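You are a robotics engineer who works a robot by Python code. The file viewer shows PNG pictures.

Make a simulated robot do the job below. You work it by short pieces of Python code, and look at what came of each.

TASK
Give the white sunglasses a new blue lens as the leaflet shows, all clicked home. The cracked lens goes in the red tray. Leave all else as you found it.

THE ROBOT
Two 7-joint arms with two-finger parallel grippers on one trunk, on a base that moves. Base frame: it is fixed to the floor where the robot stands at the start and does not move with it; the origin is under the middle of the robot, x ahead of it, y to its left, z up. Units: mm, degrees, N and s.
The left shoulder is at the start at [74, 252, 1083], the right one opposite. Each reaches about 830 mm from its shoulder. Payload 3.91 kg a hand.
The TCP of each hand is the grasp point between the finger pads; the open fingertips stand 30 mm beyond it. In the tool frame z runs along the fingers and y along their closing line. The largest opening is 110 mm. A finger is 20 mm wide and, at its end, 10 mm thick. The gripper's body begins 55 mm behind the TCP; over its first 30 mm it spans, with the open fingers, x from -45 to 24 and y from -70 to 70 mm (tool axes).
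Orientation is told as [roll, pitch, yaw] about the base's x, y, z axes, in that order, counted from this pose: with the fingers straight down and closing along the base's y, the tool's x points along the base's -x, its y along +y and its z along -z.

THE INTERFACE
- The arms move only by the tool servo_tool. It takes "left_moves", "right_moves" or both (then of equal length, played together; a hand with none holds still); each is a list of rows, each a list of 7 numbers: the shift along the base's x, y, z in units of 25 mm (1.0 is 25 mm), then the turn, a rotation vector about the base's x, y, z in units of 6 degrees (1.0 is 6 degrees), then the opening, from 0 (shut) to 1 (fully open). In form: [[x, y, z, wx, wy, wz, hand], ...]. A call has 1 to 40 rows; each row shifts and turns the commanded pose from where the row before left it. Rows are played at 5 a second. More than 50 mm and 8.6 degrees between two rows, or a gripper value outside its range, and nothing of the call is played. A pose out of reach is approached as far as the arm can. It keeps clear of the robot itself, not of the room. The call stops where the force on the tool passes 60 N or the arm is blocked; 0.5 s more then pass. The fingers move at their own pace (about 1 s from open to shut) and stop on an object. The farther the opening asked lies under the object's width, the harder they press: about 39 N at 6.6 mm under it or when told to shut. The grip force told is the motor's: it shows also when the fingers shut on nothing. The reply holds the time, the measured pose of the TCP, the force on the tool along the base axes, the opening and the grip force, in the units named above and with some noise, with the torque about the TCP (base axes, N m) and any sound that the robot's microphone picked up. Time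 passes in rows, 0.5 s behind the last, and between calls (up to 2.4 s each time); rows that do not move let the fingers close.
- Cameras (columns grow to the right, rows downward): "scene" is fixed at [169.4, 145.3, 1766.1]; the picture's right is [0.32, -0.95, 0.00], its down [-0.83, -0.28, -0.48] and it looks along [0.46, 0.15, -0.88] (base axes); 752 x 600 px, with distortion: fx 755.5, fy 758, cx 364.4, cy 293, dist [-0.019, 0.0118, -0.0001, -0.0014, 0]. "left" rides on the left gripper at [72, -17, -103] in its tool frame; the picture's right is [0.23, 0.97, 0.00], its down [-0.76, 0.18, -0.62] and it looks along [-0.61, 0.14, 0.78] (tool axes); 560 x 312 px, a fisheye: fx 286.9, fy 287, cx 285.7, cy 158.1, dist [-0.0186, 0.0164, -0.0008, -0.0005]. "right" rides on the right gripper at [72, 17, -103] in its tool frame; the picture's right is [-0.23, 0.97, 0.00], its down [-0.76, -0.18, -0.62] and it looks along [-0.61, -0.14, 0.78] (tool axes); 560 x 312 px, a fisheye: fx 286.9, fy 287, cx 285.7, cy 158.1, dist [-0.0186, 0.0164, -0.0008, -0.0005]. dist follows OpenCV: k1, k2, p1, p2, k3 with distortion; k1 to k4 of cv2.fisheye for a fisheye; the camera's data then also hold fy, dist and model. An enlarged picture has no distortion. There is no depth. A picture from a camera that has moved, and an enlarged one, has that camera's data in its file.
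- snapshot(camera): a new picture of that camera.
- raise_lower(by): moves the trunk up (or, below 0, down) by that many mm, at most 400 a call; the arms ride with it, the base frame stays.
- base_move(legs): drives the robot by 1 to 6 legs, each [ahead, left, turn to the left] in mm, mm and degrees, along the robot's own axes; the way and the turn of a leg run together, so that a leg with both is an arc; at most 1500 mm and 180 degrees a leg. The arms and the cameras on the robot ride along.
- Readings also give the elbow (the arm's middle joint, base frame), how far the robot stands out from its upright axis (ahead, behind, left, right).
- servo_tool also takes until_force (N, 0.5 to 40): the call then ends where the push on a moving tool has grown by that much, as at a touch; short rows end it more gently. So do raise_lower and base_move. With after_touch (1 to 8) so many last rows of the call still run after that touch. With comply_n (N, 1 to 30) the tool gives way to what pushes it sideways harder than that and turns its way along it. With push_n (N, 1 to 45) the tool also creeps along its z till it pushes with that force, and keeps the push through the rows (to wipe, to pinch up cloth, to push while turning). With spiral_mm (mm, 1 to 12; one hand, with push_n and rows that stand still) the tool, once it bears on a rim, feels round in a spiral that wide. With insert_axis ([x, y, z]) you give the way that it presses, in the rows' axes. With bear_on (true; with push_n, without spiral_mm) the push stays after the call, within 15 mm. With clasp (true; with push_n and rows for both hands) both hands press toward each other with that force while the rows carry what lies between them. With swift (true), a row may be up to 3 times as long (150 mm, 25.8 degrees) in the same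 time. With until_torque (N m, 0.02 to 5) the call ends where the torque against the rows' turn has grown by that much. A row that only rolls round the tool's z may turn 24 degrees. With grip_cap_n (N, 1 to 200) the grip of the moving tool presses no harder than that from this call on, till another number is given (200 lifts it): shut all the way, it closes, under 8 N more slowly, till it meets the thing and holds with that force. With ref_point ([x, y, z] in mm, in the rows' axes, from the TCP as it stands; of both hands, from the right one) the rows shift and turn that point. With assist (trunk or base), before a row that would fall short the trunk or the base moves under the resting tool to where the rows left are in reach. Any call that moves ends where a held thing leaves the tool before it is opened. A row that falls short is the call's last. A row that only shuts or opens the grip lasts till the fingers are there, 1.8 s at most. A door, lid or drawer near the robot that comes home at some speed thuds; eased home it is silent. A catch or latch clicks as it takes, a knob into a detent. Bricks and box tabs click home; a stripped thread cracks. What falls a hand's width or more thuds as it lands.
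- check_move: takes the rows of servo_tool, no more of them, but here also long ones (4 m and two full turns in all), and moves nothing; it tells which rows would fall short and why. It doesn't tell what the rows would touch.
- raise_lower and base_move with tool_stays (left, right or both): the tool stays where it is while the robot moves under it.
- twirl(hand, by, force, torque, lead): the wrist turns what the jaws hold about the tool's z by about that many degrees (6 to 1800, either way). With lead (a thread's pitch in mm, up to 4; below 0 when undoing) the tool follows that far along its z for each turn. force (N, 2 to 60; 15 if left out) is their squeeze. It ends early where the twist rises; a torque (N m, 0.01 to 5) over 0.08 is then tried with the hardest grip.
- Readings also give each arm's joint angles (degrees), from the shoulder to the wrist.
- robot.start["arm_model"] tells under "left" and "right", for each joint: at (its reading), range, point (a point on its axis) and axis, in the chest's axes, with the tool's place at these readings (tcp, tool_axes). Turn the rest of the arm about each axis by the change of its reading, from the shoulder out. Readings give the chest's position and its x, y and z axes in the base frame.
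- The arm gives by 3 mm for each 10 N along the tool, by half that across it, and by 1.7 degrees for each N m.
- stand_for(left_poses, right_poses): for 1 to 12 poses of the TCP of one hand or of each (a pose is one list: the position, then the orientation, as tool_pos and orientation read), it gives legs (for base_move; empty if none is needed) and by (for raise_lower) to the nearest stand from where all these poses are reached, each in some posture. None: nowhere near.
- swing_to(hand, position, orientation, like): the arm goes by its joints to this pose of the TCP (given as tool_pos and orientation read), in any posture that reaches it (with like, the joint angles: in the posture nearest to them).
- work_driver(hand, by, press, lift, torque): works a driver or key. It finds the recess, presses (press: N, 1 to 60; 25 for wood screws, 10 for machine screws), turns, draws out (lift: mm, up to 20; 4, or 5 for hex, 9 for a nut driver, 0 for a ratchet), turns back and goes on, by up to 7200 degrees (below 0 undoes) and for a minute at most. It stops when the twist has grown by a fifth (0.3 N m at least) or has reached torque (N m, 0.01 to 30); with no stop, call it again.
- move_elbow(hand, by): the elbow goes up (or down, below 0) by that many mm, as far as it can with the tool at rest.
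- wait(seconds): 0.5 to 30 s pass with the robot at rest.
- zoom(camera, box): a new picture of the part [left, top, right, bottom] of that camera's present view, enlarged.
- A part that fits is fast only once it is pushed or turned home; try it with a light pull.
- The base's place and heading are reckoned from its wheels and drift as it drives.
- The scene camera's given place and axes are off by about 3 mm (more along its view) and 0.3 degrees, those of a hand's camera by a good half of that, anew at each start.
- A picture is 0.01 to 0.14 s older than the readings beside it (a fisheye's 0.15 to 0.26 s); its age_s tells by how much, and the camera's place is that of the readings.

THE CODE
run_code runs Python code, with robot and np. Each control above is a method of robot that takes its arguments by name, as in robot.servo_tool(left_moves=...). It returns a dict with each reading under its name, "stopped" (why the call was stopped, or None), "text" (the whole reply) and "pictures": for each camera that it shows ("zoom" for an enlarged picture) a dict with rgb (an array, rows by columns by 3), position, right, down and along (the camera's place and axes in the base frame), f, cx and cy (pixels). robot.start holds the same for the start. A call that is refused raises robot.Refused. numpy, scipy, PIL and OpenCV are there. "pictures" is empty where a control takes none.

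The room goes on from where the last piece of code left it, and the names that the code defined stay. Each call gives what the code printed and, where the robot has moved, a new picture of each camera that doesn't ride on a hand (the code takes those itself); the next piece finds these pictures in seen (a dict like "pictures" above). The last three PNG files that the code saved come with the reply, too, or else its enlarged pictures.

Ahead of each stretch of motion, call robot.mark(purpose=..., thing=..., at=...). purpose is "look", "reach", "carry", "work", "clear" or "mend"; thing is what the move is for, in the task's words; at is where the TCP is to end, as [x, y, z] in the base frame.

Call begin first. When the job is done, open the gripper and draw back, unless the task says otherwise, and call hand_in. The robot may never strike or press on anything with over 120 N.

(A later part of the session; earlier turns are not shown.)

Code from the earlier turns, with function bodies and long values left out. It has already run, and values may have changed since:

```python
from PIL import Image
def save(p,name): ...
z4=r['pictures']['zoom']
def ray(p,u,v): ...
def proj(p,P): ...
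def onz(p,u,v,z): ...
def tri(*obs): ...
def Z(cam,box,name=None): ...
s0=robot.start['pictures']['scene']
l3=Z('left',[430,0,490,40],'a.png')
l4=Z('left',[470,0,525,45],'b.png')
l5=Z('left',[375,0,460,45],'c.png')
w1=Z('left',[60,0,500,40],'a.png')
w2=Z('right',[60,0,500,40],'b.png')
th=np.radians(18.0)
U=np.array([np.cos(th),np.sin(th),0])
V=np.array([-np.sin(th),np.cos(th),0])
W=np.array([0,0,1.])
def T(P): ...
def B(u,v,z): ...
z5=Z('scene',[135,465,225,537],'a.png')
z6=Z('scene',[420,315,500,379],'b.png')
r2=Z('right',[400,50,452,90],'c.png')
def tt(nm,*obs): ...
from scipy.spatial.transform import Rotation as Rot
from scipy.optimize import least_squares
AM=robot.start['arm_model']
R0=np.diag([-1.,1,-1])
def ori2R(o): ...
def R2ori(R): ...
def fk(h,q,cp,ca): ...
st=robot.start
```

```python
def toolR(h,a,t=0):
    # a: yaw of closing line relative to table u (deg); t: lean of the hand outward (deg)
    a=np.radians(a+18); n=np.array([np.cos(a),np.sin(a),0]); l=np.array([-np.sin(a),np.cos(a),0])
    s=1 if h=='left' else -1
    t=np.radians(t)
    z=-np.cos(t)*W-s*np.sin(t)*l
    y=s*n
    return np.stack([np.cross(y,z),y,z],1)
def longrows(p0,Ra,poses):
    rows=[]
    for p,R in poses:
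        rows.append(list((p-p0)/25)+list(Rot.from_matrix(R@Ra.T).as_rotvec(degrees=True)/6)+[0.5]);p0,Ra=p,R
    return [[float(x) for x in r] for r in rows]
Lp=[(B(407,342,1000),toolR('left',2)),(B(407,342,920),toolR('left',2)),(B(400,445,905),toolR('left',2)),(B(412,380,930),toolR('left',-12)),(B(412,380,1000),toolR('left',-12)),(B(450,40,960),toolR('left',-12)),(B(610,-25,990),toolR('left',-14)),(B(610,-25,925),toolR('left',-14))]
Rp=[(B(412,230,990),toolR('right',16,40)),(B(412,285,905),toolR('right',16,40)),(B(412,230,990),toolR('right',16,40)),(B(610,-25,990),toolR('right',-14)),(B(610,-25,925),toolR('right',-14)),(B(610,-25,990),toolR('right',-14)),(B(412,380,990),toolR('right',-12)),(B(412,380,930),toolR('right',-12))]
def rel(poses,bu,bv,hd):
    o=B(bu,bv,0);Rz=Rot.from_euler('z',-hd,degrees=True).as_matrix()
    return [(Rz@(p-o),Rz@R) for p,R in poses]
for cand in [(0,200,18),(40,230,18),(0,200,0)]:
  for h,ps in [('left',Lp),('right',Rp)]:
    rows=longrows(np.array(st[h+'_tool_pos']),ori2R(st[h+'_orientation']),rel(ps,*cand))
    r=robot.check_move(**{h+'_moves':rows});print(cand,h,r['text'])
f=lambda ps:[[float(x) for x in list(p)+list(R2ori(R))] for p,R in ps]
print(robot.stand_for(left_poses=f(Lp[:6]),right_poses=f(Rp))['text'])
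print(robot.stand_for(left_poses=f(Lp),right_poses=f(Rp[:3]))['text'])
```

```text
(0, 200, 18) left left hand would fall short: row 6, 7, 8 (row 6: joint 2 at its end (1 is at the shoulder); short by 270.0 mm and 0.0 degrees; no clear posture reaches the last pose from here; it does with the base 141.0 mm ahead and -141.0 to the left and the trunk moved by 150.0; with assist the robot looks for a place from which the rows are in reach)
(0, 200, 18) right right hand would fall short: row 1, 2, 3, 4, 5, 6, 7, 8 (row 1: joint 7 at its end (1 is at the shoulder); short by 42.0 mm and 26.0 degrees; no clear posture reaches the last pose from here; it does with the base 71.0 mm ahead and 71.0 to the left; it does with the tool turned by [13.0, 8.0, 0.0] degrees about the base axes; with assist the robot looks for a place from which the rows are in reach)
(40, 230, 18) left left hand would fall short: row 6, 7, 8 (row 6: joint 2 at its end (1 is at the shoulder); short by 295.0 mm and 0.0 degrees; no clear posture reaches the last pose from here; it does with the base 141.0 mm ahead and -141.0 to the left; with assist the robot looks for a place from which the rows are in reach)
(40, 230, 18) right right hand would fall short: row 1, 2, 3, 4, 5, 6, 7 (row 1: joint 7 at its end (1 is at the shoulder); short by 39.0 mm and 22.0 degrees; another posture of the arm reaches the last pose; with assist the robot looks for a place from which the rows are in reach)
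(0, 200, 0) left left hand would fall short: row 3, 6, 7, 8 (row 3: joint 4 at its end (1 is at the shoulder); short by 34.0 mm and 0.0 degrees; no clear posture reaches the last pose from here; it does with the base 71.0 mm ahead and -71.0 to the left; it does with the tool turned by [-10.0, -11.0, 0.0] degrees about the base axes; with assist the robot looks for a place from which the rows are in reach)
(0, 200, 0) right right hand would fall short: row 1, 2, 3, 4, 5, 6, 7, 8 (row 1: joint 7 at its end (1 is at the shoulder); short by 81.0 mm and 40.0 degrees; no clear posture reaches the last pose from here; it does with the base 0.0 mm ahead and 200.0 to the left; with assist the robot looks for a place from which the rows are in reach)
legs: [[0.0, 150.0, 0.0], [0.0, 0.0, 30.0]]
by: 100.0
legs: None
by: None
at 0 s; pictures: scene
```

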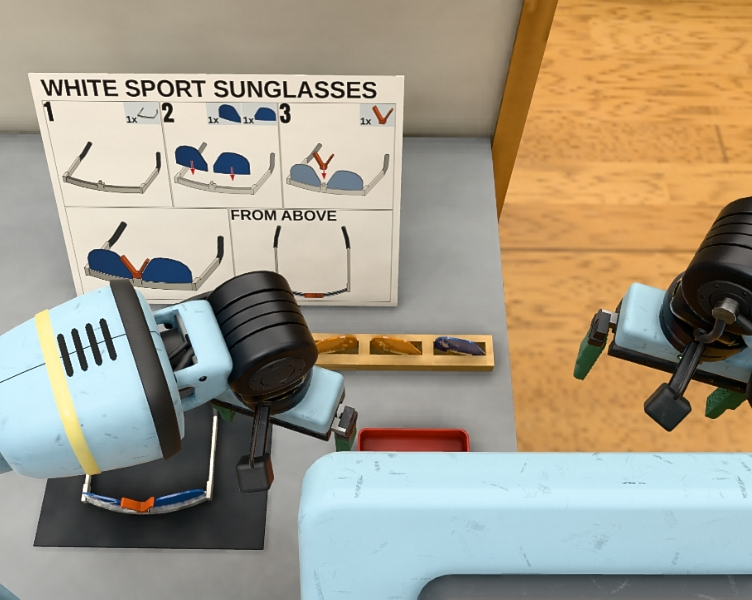

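```python
def TR(a,t=0,pitch=0):
    # tool x toward table-left; a: yaw of closing line vs table u; t>0: hand leans to the left, t<0 to the right
    a=np.radians(a+18); n=np.array([np.cos(a),np.sin(a),0]); l=np.array([-np.sin(a),np.cos(a),0])
    t=np.radians(t); z=-np.cos(t)*W-np.sin(t)*l
    R=np.stack([np.cross(n,z),n,z],1)
    return Rot.from_rotvec(l*np.radians(pitch)).as_matrix()@R
def ik(h,p,R,q0,cp,ca,wc=0.02):
    rg=np.array(AM[h]['range']);mid=rg.mean(1);half=(rg[:,1]-rg[:,0])/2
    def res(q):
        pp,RR,pts=fk(h,q,cp,ca)
        return np.r_[pp-p,Rot.from_matrix(RR@R.T).as_rotvec(degrees=True)*3,wc*(q-q0),1.0*((q-mid)/half)**6]
    s=least_squares(res,np.clip(q0,rg[:,0]+.1,rg[:,1]-.1),bounds=(rg[:,0],rg[:,1]))
    return s.x,np.linalg.norm(s.fun[:6])
def follow(h,poses,s=None,verbose=True):
    s=s or st
    cp=np.array(s['chest position']);ca=s['chest axes'];q=np.array(s[h+'_joint angles'],float)
    p0,Ra,_=fk(h,q,cp,ca)
    for p,R in poses:
        rv=Rot.from_matrix(R@Ra.T).as_rotvec()
        for k in np.linspace(0,1,5)[1:]:
            q,e=ik(h,p0+(p-p0)*k,Rot.from_rotvec(rv*k).as_matrix()@Ra,q,cp,ca)
        print('  ',h,np.round(p),np.round(q),round(e,1),'elbow',np.round(fk(h,q,cp,ca)[2][3]))
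        p0,Ra=p,R
Lp=[(B(407,342,1000),TR(2)),(B(407,342,920),TR(2)),(B(385,435,905),TR(2)),(B(412,380,930),TR(-12)),(B(412,380,1000),TR(-12)),(B(450,80,940),TR(-12,35))]
Rp=[(B(412,230,990),TR(16,-48)),(B(412,285,905),TR(16,-48)),(B(412,230,990),TR(16,-48)),(B(610,-25,990),TR(-14)),(B(610,-25,925),TR(-14)),(B(610,-25,990),TR(-14)),(B(412,380,990),TR(-12)),(B(412,380,930),TR(-12))]
for cand in [(0,200,18),(40,250,18),(60,300,18)]:
  print(cand)
  for h,ps in [('left',Lp),('right',Rp)]:
    follow(h,rel(ps,*cand))
    rows=longrows(np.array(st[h+'_tool_pos']),ori2R(st[h+'_orientation']),rel(ps,*cand))
    r=robot.check_move(**{h+'_moves':rows});print(r['text'])
```

```text
(0, 200, 18)
   left [ 407.  142. 1000.] [-26. 142.  73. 121. 114. -81. -11.] 0.0 elbow [ 314.  434. 1228.]
   left [407. 142. 920.] [-42. 141.  76. 125.  99. -80.  -5.] 0.0 elbow [ 340.  439. 1158.]
   left [385. 235. 905.] [-35. 123.  66. 133.  97. -78. -15.] 0.0 elbow [ 268.  514. 1154.]
   left [412. 180. 930.] [-35. 135.  70. 125. 102. -78. -26.] 0.0 elbow [ 312.  467. 1176.]
   left [ 412.  180. 1000.] [-30. 135.  76. 122. 111. -86. -28.] 0.0 elbow [ 300.  467. 1202.]
   left [ 450. -120.  940.] [-63. 147.  90. 116.  96. -38. -20.] 96.2 elbow [ 369.  408. 1063.]
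left hand would fall short: row 6 (row 6: joint 2 at its end (1 is at the shoulder); short by 190.0 mm and 21.0 degrees; another posture of the arm reaches the last pose; with assist the robot looks for a place from which the rows are in reach)
   right [412.  30. 990.] [120.  32. -83. 113. -65.  53. -32.] 0.0 elbow [ 373. -402. 1083.]
   right [412.  85. 905.] [113.  23. -90. 107. -75.  46. -31.] 0.0 elbow [ 390. -353. 1040.]
   right [412.  30. 990.] [119.  32. -82. 113. -66.  54. -31.] 0.0 elbow [ 373. -402. 1078.]
   right [ 610. -225.  990.] [ 137.   32. -100.   75.  -77.   92.  -35.] 0.0 elbow [ 361. -406. 1160.]
   right [ 610. -225.  925.] [ 132.   33. -103.   77.  -79.   86.  -33.] 0.0 elbow [ 364. -411. 1133.]
   right [ 610. -225.  990.] [ 138.   32. -102.   75.  -75.   91.  -35.] 0.0 elbow [ 360. -405. 1165.]
   right [412. 180. 990.] [140. -17. -94.  71. -69.  87.   9.] 0.0 elbow [ 366. -125. 1183.]
   right [412. 180. 930.] [132. -17. -95.  73. -78.  85.  11.] 0.0 elbow [ 378. -126. 1139.]
right hand would fall short: row 7, 8 (row 7: the arm would meet the robot's body; short by 44.0 mm and 0.0 degrees; the last pose is in reach with the trunk moved by 100.0 mm; with assist the robot looks for a place from which the rows are in reach)
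(40, 250, 18)
   left [ 367.   92. 1000.] [-39. 147.  90. 126. 110. -88.   4.] 4.9 elbow [ 351.  408. 1185.]
   left [367.  92. 920.] [-54. 147.  90. 129.  95. -88.   8.] 4.6 elbow [ 368.  408. 1110.]
   left [345. 185. 905.] [-40. 131.  72. 139.  96. -79.  -0.] 0.0 elbow [ 302.  486. 1151.]
   left [372. 130. 930.] [-41. 142.  78. 130. 101. -81. -12.] 0.0 elbow [ 342.  434. 1165.]
   left [ 372.  130. 1000.] [-34. 141.  84. 127. 112. -86. -15.] 0.0 elbow [ 328.  435. 1199.]
   left [ 410. -170.  940.] [-66. 147.  90. 122.  88. -33. -12.] 132.1 elbow [ 367.  408. 1050.]
left hand would fall short: row 1, 2, 6 (row 1: joint 2 at its end (1 is at the shoulder); short by 8.0 mm and 3.0 degrees; another posture of the arm reaches the last pose; with assist the robot looks for a place from which the rows are in reach)
   right [372. -20. 990.] [120.  42. -83. 124. -64.  53. -30.] 0.0 elbow [ 340. -454. 1084.]
   right [372.  35. 905.] [113.  33. -91. 120. -79.  44. -27.] 0.0 elbow [ 368. -406. 1041.]
   right [372. -20. 990.] [119.  42. -81. 124. -65.  54. -30.] 0.0 elbow [ 341. -454. 1078.]
   right [ 570. -275.  990.] [137.  44. -98.  87. -78.  94. -33.] 0.0 elbow [ 325. -461. 1152.]
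   right [ 570. -275.  925.] [ 133.   45. -102.   89.  -82.   86.  -32.] 0.0 elbow [ 327. -465. 1129.]
   right [ 570. -275.  990.] [ 139.   44. -101.   87.  -77.   92.  -34.] 0.0 elbow [ 324. -460. 1160.]
   right [372. 130. 990.] [142.  -8. -92.  90. -69.  85.  19.] 0.0 elbow [ 379. -178. 1196.]
   right [372. 130. 930.] [135.  -8. -96.  92. -77.  82.  21.] 0.0 elbow [ 391. -176. 1156.]
every row is in reach
(60, 300, 18)
   left [ 347.   42. 1000.] [-38. 147.  90. 129. 110. -78.   8.] 38.3 elbow [ 350.  408. 1188.]
   left [347.  42. 920.] [-54. 147.  90. 132.  94. -80.  11.] 38.7 elbow [ 368.  408. 1109.]
   left [325. 135. 905.] [-46. 141.  80. 140.  95. -81.  11.] 0.0 elbow [ 344.  440. 1139.]
   left [352.  80. 930.] [-51. 147.  90. 131.  97. -86.  -4.] 12.9 elbow [ 367.  408. 1122.]
   left [ 352.   80. 1000.] [-38. 147.  90. 128. 111. -85.  -7.] 12.7 elbow [ 350.  408. 1189.]
   left [ 390. -220.  940.] [-66. 147.  89. 125.  83. -28.  -7.] 174.0 elbow [ 367.  408. 1046.]
left hand would fall short: row 1, 2, 3, 4, 5, 6 (row 1: joint 2 at its end (1 is at the shoulder); short by 61.0 mm and 20.0 degrees; another posture of the arm reaches the last pose; with assist the robot looks for a place from which the rows are in reach)
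   right [352. -70. 990.] [120.  53. -82. 131. -60.  54. -35.] 0.0 elbow [ 300. -499. 1084.]
   right [352. -15. 905.] [112.  42. -91. 128. -77.  45. -30.] 0.0 elbow [ 337. -455. 1043.]
   right [352. -70. 990.] [119.  52. -80. 131. -61.  55. -34.] 0.0 elbow [ 300. -498. 1079.]
   right [ 550. -325.  990.] [137.  52. -97.  91. -80.  96. -37.] 0.0 elbow [ 295. -495. 1143.]
   right [ 550. -325.  925.] [ 133.   53. -101.   93.  -83.   88.  -36.] 0.0 elbow [ 295. -499. 1124.]
   right [ 550. -325.  990.] [ 140.   51. -101.   91.  -78.   94.  -37.] 0.0 elbow [ 293. -495. 1153.]
   right [352.  80. 990.] [142.   1. -92. 103. -70.  84.  23.] 0.0 elbow [ 385. -226. 1202.]
   right [352.  80. 930.] [135.  -0. -96. 106. -77.  81.  26.] 0.0 elbow [ 397. -222. 1163.]
every row is in reach
at 0 s; pictures: scene
```

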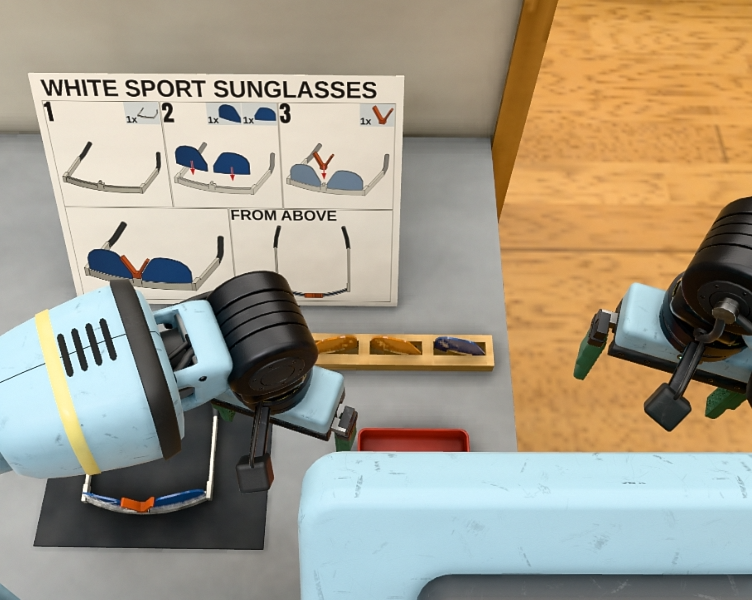

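```python
Lp=[(B(425,420,960),TR(-20,50)),(B(424,412,903),TR(-20,50))]
tR=-12
Rp=[(B(407,335,1000),TR(2,tR)),(B(407,335,920),TR(2,tR)),(B(400,225,905),TR(2,tR)),(B(412,372,930),TR(-12,tR)),(B(412,372,1000),TR(-12,tR)),(B(450,30,920),TR(-12,tR)),(B(610,-35,990),TR(-14,tR)),(B(610,-35,925),TR(-14,tR)),(B(610,-35,990),TR(-14,tR)),(B(412,372,990),TR(-12,tR)),(B(412,372,925),TR(-12,tR))]
for cand in [(30,230,18),(40,170,30),(40,200,28),(20,260,18)]:
  print(cand)
  for h,ps in [('left',Lp),('right',Rp)]:
    follow(h,rel(ps if h=='left' else [ps[i] for i in (0,3,5,7)],*cand))
    rows=longrows(np.array(st[h+'_tool_pos']),ori2R(st[h+'_orientation']),rel(ps,*cand))
    r=robot.check_move(**{h+'_moves':rows});print(r['text'])
w4=Z('left',[380,0,560,312],'a.png'); print({k:v for k,v in w4.items() if k!='rgb'})
w5=Z('left',[360,110,440,190],'b.png')
w6=Z('scene',[190,330,380,500],'c.png')
```

```text
(30, 230, 18)
   left [395. 190. 960.] [-35. 115.  61. 119. 145. -60. -78.] 0.0 elbow [ 230.  542. 1137.]
   left [394. 182. 903.] [-43. 117.  60. 118. 141. -54. -82.] 0.0 elbow [ 245.  537. 1115.]
every row is in reach
   right [ 377.  105. 1000.] [140.   4. -90. 101. -72.  75.   6.] 0.0 elbow [ 390. -243. 1192.]
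   right [382. 142. 930.] [133.  -3. -95.  98. -83.  72.  23.] 0.0 elbow [ 398. -203. 1149.]
   right [ 420. -200.  920.] [131.  57. -97. 127. -83.  76.  -9.] 0.0 elbow [ 277. -516. 1113.]
   right [ 580. -265.  925.] [127.  48. -94.  89. -79.  81. -36.] 0.0 elbow [ 317. -480. 1107.]
every row is in reach
(40, 170, 30)
   left [429. 164. 960.] [-44. 126.  70. 106. 147. -70. -86.] 0.0 elbow [ 289.  503. 1130.]
   left [426. 157. 903.] [-49. 128.  67. 106. 145. -64. -90.] 0.0 elbow [ 300.  496. 1110.]
every row is in reach
   right [ 393.   85. 1000.] [140.   7. -91. 103. -74.  75.  16.] 0.0 elbow [ 389. -262. 1193.]
   right [406. 120. 930.] [133.  -0. -96.  99. -85.  72.  33.] 0.0 elbow [ 400. -223. 1150.]
   right [ 372. -222.  920.] [132.  66. -97. 139. -86.  77.   7.] 0.0 elbow [ 237. -543. 1110.]
   right [ 515. -319.  925.] [128.  63. -94. 105. -82.  80. -23.] 0.0 elbow [ 249. -537. 1103.]
every row is in reach
(40, 200, 28)
   left [417. 150. 960.] [-44. 126.  70. 110. 146. -65. -82.] 0.0 elbow [ 288.  504. 1131.]
   left [415. 142. 903.] [-49. 128.  67. 110. 144. -60. -86.] 0.0 elbow [ 299.  497. 1111.]
every row is in reach
   right [ 385.   69. 1000.] [140.  10. -91. 107. -74.  75.  15.] 0.0 elbow [ 388. -278. 1193.]
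   right [396. 105. 930.] [133.   3. -96. 103. -86.  72.  33.] 0.0 elbow [ 401. -238. 1150.]
   right [ 374. -239.  920.] [131.  69. -96. 138. -85.  77.   1.] 0.0 elbow [ 221. -551. 1107.]
   right [ 521. -330.  925.] [128.  64. -94. 103. -81.  81. -27.] 0.0 elbow [ 248. -537. 1102.]
every row is in reach
(20, 260, 18)
   left [405. 160. 960.] [-39. 120.  66. 118. 144. -57. -75.] 0.0 elbow [ 256.  527. 1136.]
   left [404. 152. 903.] [-46. 122.  63. 117. 141. -51. -79.] 0.0 elbow [ 270.  520. 1115.]
every row is in reach
   right [ 387.   75. 1000.] [140.   9. -91. 105. -72.  75.   4.] 0.0 elbow [ 390. -273. 1190.]
   right [392. 112. 930.] [133.   2. -95. 102. -84.  72.  22.] 0.0 elbow [ 401. -233. 1149.]
   right [ 430. -230.  920.] [130.  61. -96. 125. -82.  77. -15.] 0.0 elbow [ 258. -530. 1109.]
   right [ 590. -295.  925.] [127.  49. -94.  85. -78.  81. -41.] 0.0 elbow [ 312. -486. 1106.]
every row is in reach
{'position': array([ 304.7,  278.8, 1171.7]), 'right': array([-0.23,  0.97, -0.  ]), 'down': array([0.76, 0.18, 0.62]), 'along': array([ 0.61,  0.14, -0.78]), 'f': 287.7, 'cx': -16.9, 'cy': 285.0, 'age_s': 0.222}
at 0 s; pictures: scene, a.png, b.png, c.png
```

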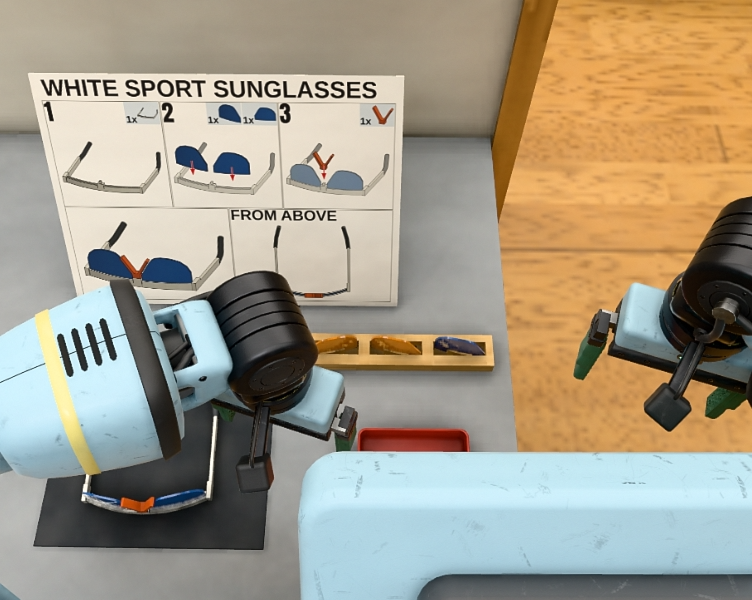

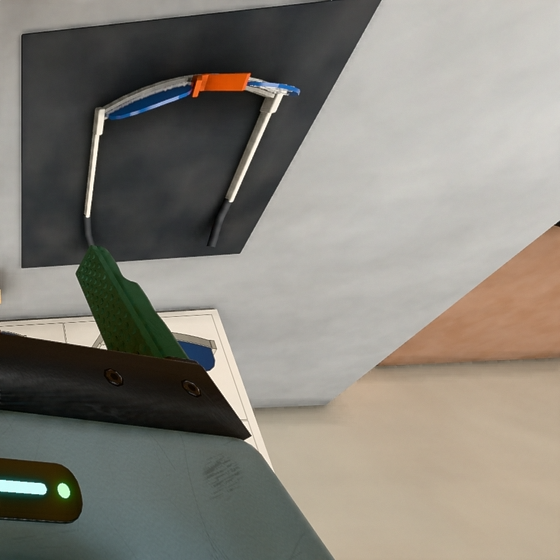

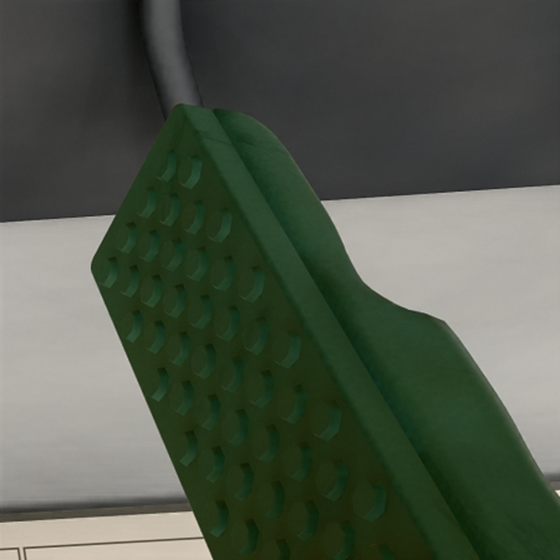

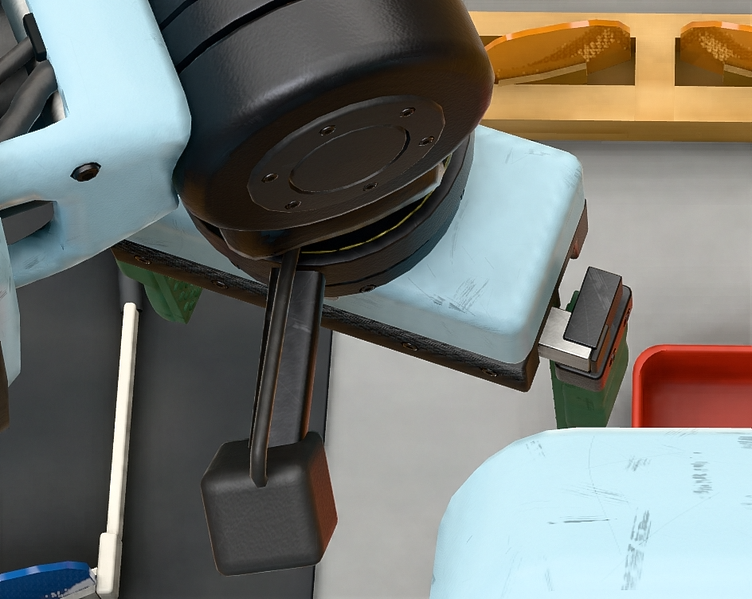

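```python
robot.mark(purpose='reach',thing='white sunglasses',at=[float(x) for x in B(424,412,903)])
r=robot.base_move(legs=[[-16,231,18]]); print(r['text']); S=r
print({k:v for k,v in r['pictures'].get('scene',{}).items() if k!='rgb'})
pl=robot.snapshot(camera='left')['pictures']['left'];Image.fromarray(pl['rgb']).resize((1120,624),Image.LANCZOS).save('a.png')
pr=robot.snapshot(camera='right')['pictures']['right'];Image.fromarray(pr['rgb']).resize((1120,624),Image.LANCZOS).save('b.png')
```

```text
time_s: 3.0
left_tool_pos: [221.7, 625.1, 1071.4]
left_orientation: [0.0, 0.0, 17.3]
left_wrist_force: [0.1, 0.9, 0.1]
left_wrist_torque: [0.01, -0.04, 0.0]
left_gripper_width: 110.2
left_grasp_force: 0.0
left_joint angles: [16.2, 127.6, 34.6, 124.0, 128.5, -81.7, 47.5]
left_elbow: [-54.9, 759.7, 1286.4]
right_tool_pos: [429.7, 360.6, 1140.4]
right_orientation: [-0.1, -0.1, 17.4]
right_wrist_force: [-0.2, 0.7, 0.0]
right_wrist_torque: [-0.02, -0.04, -0.01]
right_gripper_width: 110.2
right_grasp_force: 0.1
right_joint angles: [138.7, 8.5, -70.5, 75.2, -77.3, 115.2, -107.3]
right_elbow: [403.3, 88.7, 1194.9]
trunk travel left (down, up): [-347.0, 168.0]
robot x, y, heading: [-52.3, 233.1, 17.7]
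stands out: [544.0, 307.0, 585.0, 347.0]
chest position: [3.5, 248.7, 1092.2]
chest axes: [[0.8191, 0.2545, -0.5141], [-0.2968, 0.9549, -0.0002], [0.4908, 0.1528, 0.8578]]
{}
at 3 s; pictures: scene, a.png, b.png
```

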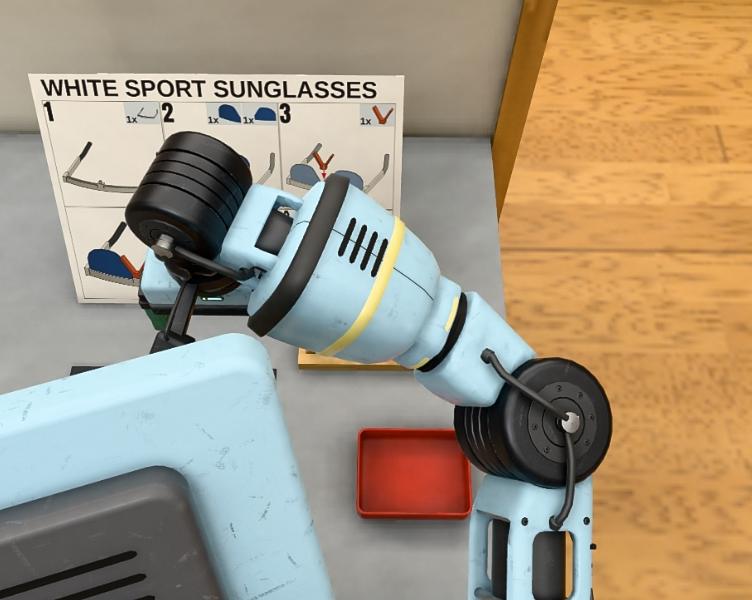

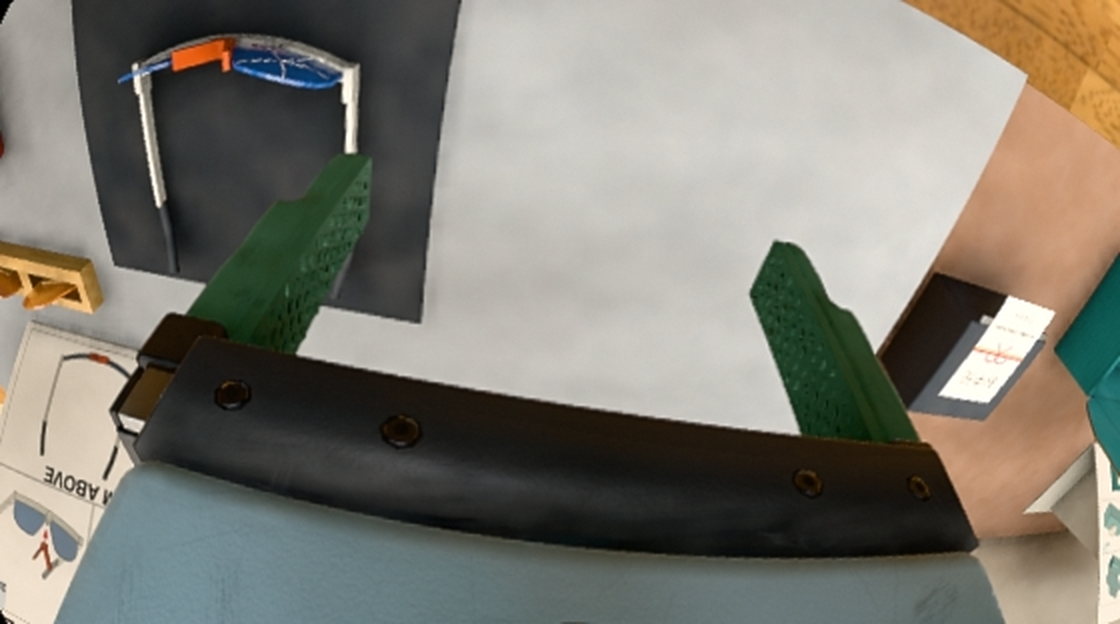

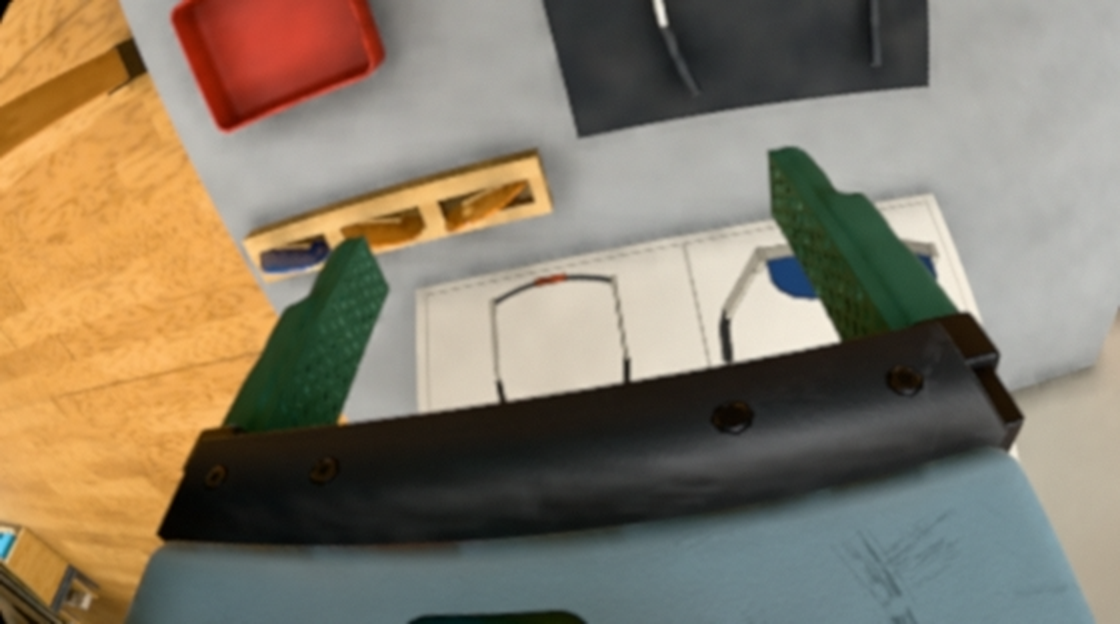

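```python
def ZP(cam,P,half,name=None):
    p=robot.snapshot(camera=cam)['pictures'][cam]
    u,v=proj(p,P)[0]
    H,Wd=p['rgb'].shape[:2]
    hu=min(half,max(u,3),max(Wd-u,3)); hv=min(half,max(v,3),max(H-v,3))
    u=np.clip(u,hu,Wd-hu);v=np.clip(v,hv,H-hv)
    return Z(cam,[u-hu,v-hv,u+hu,v+hv],name)
m1=Z('left',[105,0,190,65],'a.png')
m2=Z('left',[50,0,135,65],'b.png')
m3=Z('right',[270,0,480,20],'c.png')
```

```text
at 3 s; pictures: a.png, b.png, c.png
```

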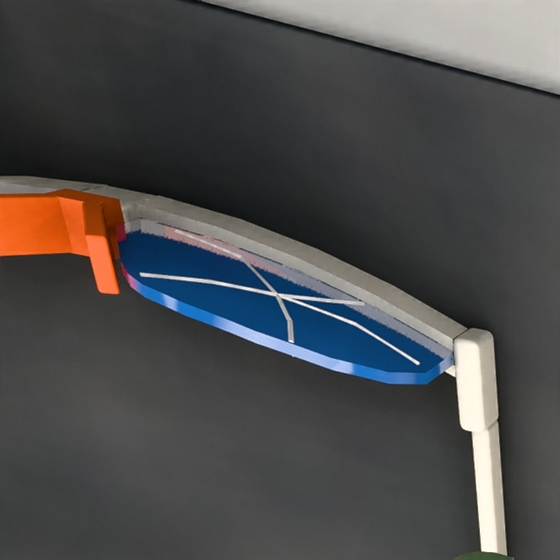

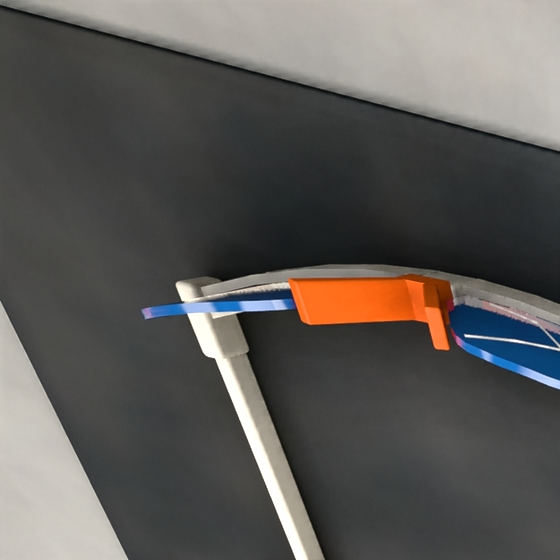

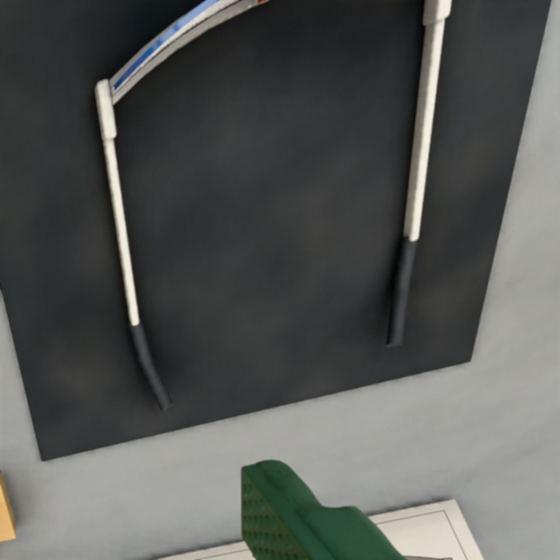

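```python
tt('nose L tip front outer',(l3,456,138),(m1,105,237))
tt('nose L tip back outer',(l3,427,217),(m1,119,294))
tt('nose R tip front outer',(l3,208,147),(m2,288,279))
tt('nose R tip back outer',(l3,182,249),(m2,303,323))
tt('hinge R back-in top',(l5,82,349),(m2,238,352))
tt('mat far right',(w4,22,267),(pl,56.5,132.5))
tt('mat far left',(w4,240,253),(pl,210.5,161))
tt('mat far right now',(m3,43,460),(pl,56.5,132.5))
tt('mat far left now',(m3,470,361),(pl,210.5,161))
tt('hinge L back top',(l4,216,369),(m1,472,431))
tt('hinge L front top',(l4,251,292),(m1,464,338))
tt('hinge L back top now',(m3,444,17),(m1,472,431))
tt('hinge R front top now',(m3,101,81),(m2,186,283))
# finger corners in tool frame
def totool(h,s,P): return ori2R(s[h+'_orientation']).T@(P-np.array(s[h+'_tool_pos']))
def fromtool(h,s,P): return np.array(P,float)@ori2R(s[h+'_orientation']).T+np.array(s[h+'_tool_pos'])
print(proj(w5,fromtool('left',st,[[10,55,30],[-10,55,30],[10,55,0]])))
f1=Z('left',[150,65,200,115],'a.png');print(proj(f1,fromtool('left',S,[[10,-55,30],[-10,-55,30],[10,-55,0]])))
f2=Z('right',[365,60,415,110],'b.png');print(proj(f2,fromtool('right',S,[[10,55,30],[-10,55,30],[10,55,0]])))
f3=Z('right',[160,110,210,160],'c.png');print(proj(f3,fromtool('right',S,[[10,-55,30],[-10,-55,30],[10,-55,0]])))
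```

```text
nose L tip front outer [401.87 356.8  921.22] [0.1, 0.1]
nose L tip back outer [411.7  357.12 921.28] [0.13, 0.13]
nose R tip front outer [401.4  320.7  921.26] [1.49, 1.49]
nose R tip back outer [412.93 321.12 921.35] [0.06, 0.06]
hinge R back-in top [439.4  271.27 884.8 ] [1.39, 1.39]
mat far right [584.16 201.14 879.97] [0.04, 0.04]
mat far left [586.75 461.59 878.  ] [0.44, 0.44]
mat far right now [583.41 201.86 880.69] [0.16, 0.16]
mat far left now [586.43 461.81 878.33] [0.45, 0.45]
hinge L back top [435.18 411.28 888.98] [0.17, 0.17]
hinge L front top [418.13 410.5  888.53] [2.81, 2.81]
hinge L back top now [433.94 412.22 891.98] [0.32, 0.32]
hinge R front top now [418.5  267.9  890.25] [0.83, 0.83]
[[153.62 104.13]
 [ 63.86 274.72]
 [262.   304.01]]
[[370.19 211.58]
 [371.76 477.58]
 [204.28 431.03]]
[[213.34 212.33]
 [215.58 478.86]
 [372.96 421.12]]
[[278.15 149.46]
 [393.96 365.83]
 [137.19 394.96]]
at 3 s; pictures: a.png, b.png, c.png
```

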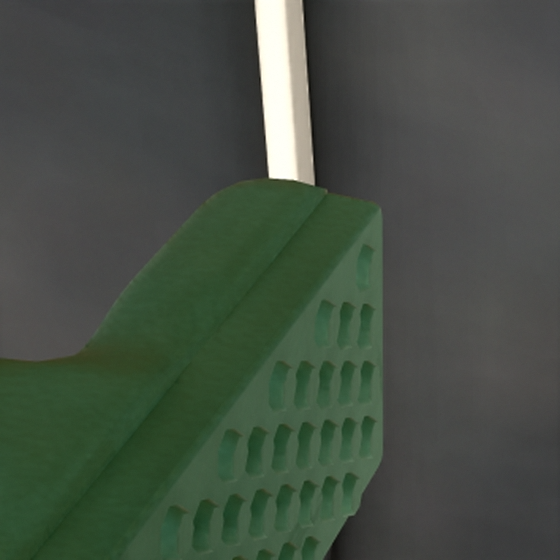

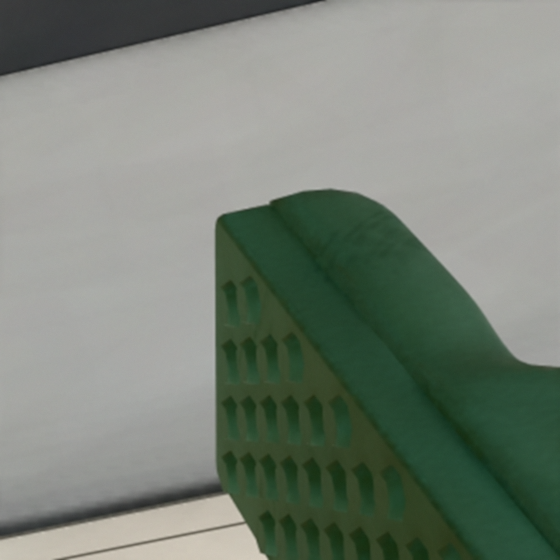

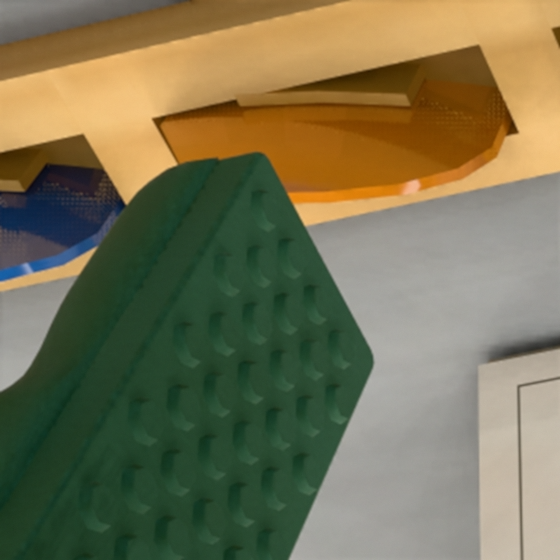

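```python
from scipy.interpolate import PchipInterpolator
def pose(h,s=None):
    s=s or S
    return np.array(s[h+'_tool_pos'],float),ori2R(s[h+'_orientation'])
GR={'left':1.0,'right':1.0}
def path(h,pts,R=None,g=None,n=10,rspan=(0,1),gspan=(0,1),ease=True):
    p0,Ra=pose(h); R=Ra if R is None else R
    P=np.array([p0]+[np.array(p,float) for p in pts])
    d=np.r_[0,np.cumsum(np.maximum(np.linalg.norm(np.diff(P,axis=0),axis=1),1e-3))];d/=d[-1]
    f=PchipInterpolator(d,P)
    k=np.linspace(0,1,n+1); s=(0.35*k+0.65*(3*k**2-2*k**3)) if ease else k
    X=f(s); rv=Rot.from_matrix(R@Ra.T).as_rotvec(degrees=True)
    sr=np.clip((s-rspan[0])/(rspan[1]-rspan[0]),0,1); sg=np.clip((s-gspan[0])/(gspan[1]-gspan[0]),0,1)
    g0=GR[h]; g=g0 if g is None else g
    return [[float(x) for x in list((X[i+1]-X[i])/25)+list(rv*(sr[i+1]-sr[i])/6)+[g0+(g-g0)*sg[i+1]]] for i in range(n)]
def step(h,d=(0,0,0),n=1,rv=(0,0,0),g=None):
    g=GR[h] if g is None else g
    return [[float(x) for x in list(np.array(d)/25/n)+list(np.array(rv)/6/n)+[g]] for i in range(n)]
def show(s=None):
    s=s or S
    for h in ['left','right']:
        print(h,'T',T(np.array(s[h+'_tool_pos'])),'ori',s[h+'_orientation'],'F',T(np.array(s[h+'_wrist_force'])),'M',T(np.array(s[h+'_wrist_torque'])),'w',s[h+'_gripper_width'],'g',s[h+'_grasp_force'])
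    known=set(st.keys())
    print('stopped',s['stopped'],{k:v for k,v in s.items() if k not in known})
def go(left=None,right=None,**kw):
    global S
    a={}
    if left: a['left_moves']=left
    if right: a['right_moves']=right
    S=robot.servo_tool(**a,**kw)
    if left: GR['left']=left[-1][6]
    if right: GR['right']=right[-1][6]
    show(); return S
def mark(p,t,at): robot.mark(purpose=p,thing=t,at=[float(x) for x in at])
RL=TR(-18.7,50); pLpre=B(414.6,394,879+52)-RL@[10,0,30]
RN=TR(1.3,-12); pRpre=B(406.7,339,975)-RN@[0,0,30]
lr=path('left',[pLpre],RL,26/110,n=20); rr=path('right',[pRpre],RN,30/110,n=20)
print(robot.check_move(left_moves=lr,right_moves=rr)['text'], T(pLpre),T(pRpre))
mark('reach','white sunglasses frame and nose piece',pLpre)
go(lr,rr); print(S['text'])
def snap(cam,name):
    p=robot.snapshot(camera=cam)['pictures'][cam];Image.fromarray(p['rgb']).resize((1120,624),Image.LANCZOS).save(name);return p
pl=snap('left','a.png');pr=snap('right','b.png')
```

```text
every row is in reach [419.91 409.68 957.94] [ 406.84  332.76 1004.34]
left T [418.85 408.88 956.5 ] ori [0.0, -49.9, -90.9] F [-0.54 -0.04  0.1 ] M [ 0.02  0.   -0.01] w 26.1 g 0.1
right T [ 407.85  333.6  1003.3 ] ori [-0.1, 12.0, -70.8] F [ 1.07  0.39 -0.2 ] M [-0.02  0.03  0.02] w 30.3 g 0.0
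stopped None {"left joints allow a turn about the tool's z of": [100.0, -260.0], "right joints allow a turn about the tool's z of": [190.0, -180.0]}
time_s: 7.4
left_tool_pos: [272.0, 518.3, 956.5]
left_orientation: [0.0, -49.9, -90.9]
left_wrist_force: [-0.5, -0.2, 0.1]
left_wrist_torque: [0.02, 0.01, -0.01]
left_gripper_width: 26.1
left_grasp_force: 0.1
left_joint angles: [-31.3, 117.0, 56.1, 120.2, 146.6, -54.9, -77.6]
left_elbow: [13.9, 816.7, 1148.2]
right_tool_pos: [284.8, 443.3, 1003.3]
right_orientation: [-0.1, 12.0, -70.8]
right_wrist_force: [0.9, 0.7, -0.2]
right_wrist_torque: [-0.03, 0.02, 0.02]
right_gripper_width: 30.3
right_grasp_force: 0.0
right_joint angles: [144.9, 3.8, -94.9, 100.5, -67.4, 70.9, 2.4]
right_elbow: [383.6, 113.3, 1215.4]
left joints allow a turn about the tool's z of: [100.0, -260.0]
right joints allow a turn about the tool's z of: [190.0, -180.0]
trunk travel left (down, up): [-347.0, 168.0]
robot x, y, heading: [-52.4, 233.2, 17.7]
stands out: [496.0, 307.0, 614.0, 316.0]
chest position: [3.9, 248.6, 1092.5]
chest axes: [[0.8191, 0.2547, -0.514], [-0.2969, 0.9549, 0.0001], [0.4909, 0.1525, 0.8578]]
at 7 s; pictures: scene, a.png, b.png
```

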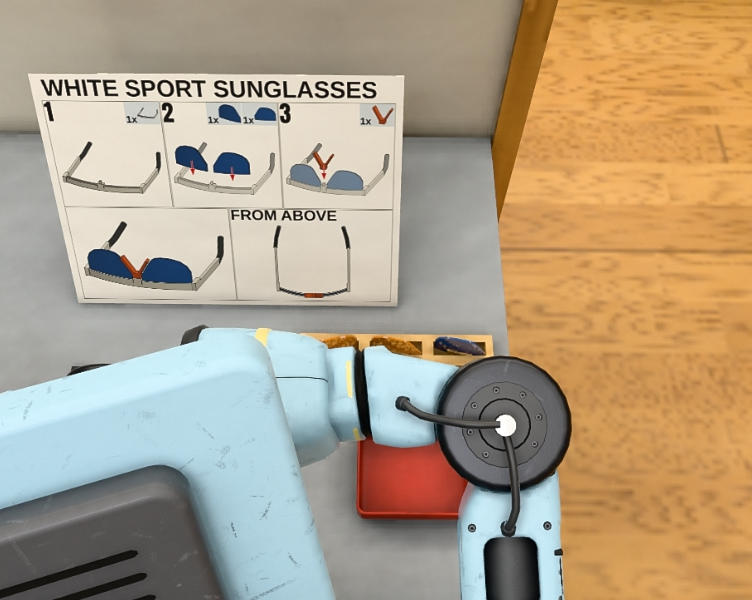

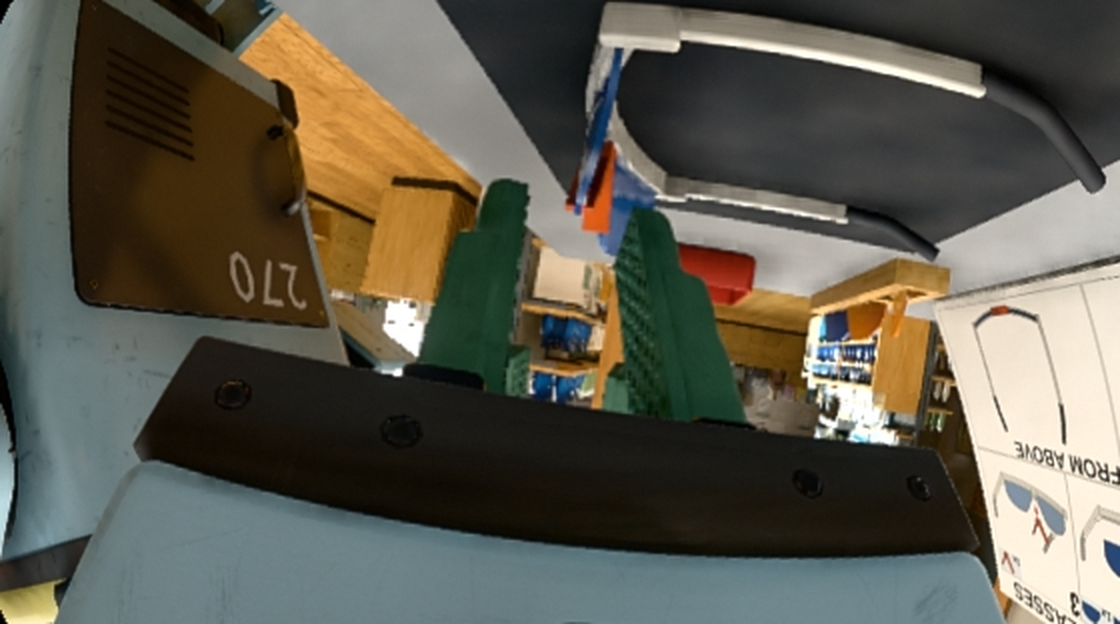

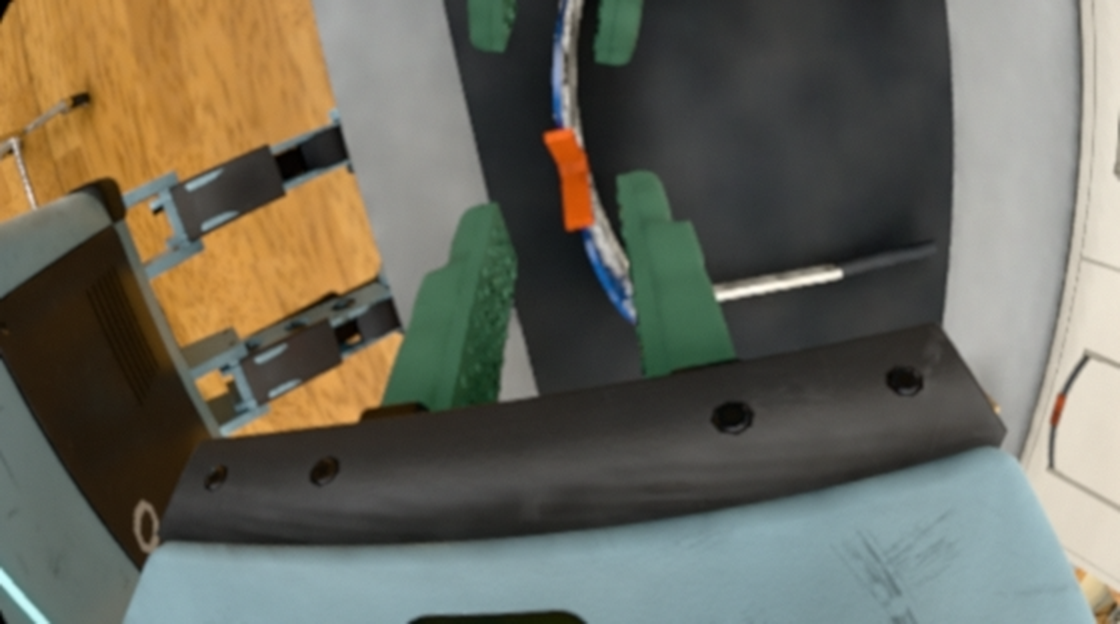

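```python
S1=S
n1=Z('left',[235,0,355,120],'a.png')
n2=Z('right',[225,0,345,20],'b.png')
n3=Z('right',[235,45,335,145],'c.png')
for p in (n1,n2,n3): print({k:v for k,v in p.items() if k!='rgb'}, T(p['position']))
print(robot.snapshot(camera='left').keys())
```

```text
{'position': array([257.8, 646. , 968.6]), 'right': array([ 0.98,  0.13, -0.17]), 'down': array([ 0.18, -0.02,  0.98]), 'along': array([ 0.13, -0.99, -0.04]), 'f': 1122.6, 'cx': 237.0, 'cy': 709.8, 'age_s': 0.198} [444.81 534.72 968.6 ]
{'position': array([ 285. ,  494.9, 1118.3]), 'right': array([ 0.99,  0.11, -0.05]), 'down': array([ 0.12, -0.88,  0.45]), 'along': array([ 0.01, -0.45, -0.89]), 'f': 1172.7, 'cx': 283.2, 'cy': 955.9, 'age_s': 0.236} [ 423.98  382.61 1118.3 ]
{'position': array([ 285. ,  494.9, 1118.3]), 'right': array([ 0.99,  0.11, -0.05]), 'down': array([ 0.12, -0.88,  0.45]), 'along': array([ 0.01, -0.45, -0.89]), 'f': 1488.6, 'cx': 283.5, 'cy': 628.1, 'age_s': 0.236} [ 423.98  382.61 1118.3 ]
dict_keys(['stopped', 'text', 'taken', 'pictures'])
at 7 s; pictures: a.png, b.png, c.png
```

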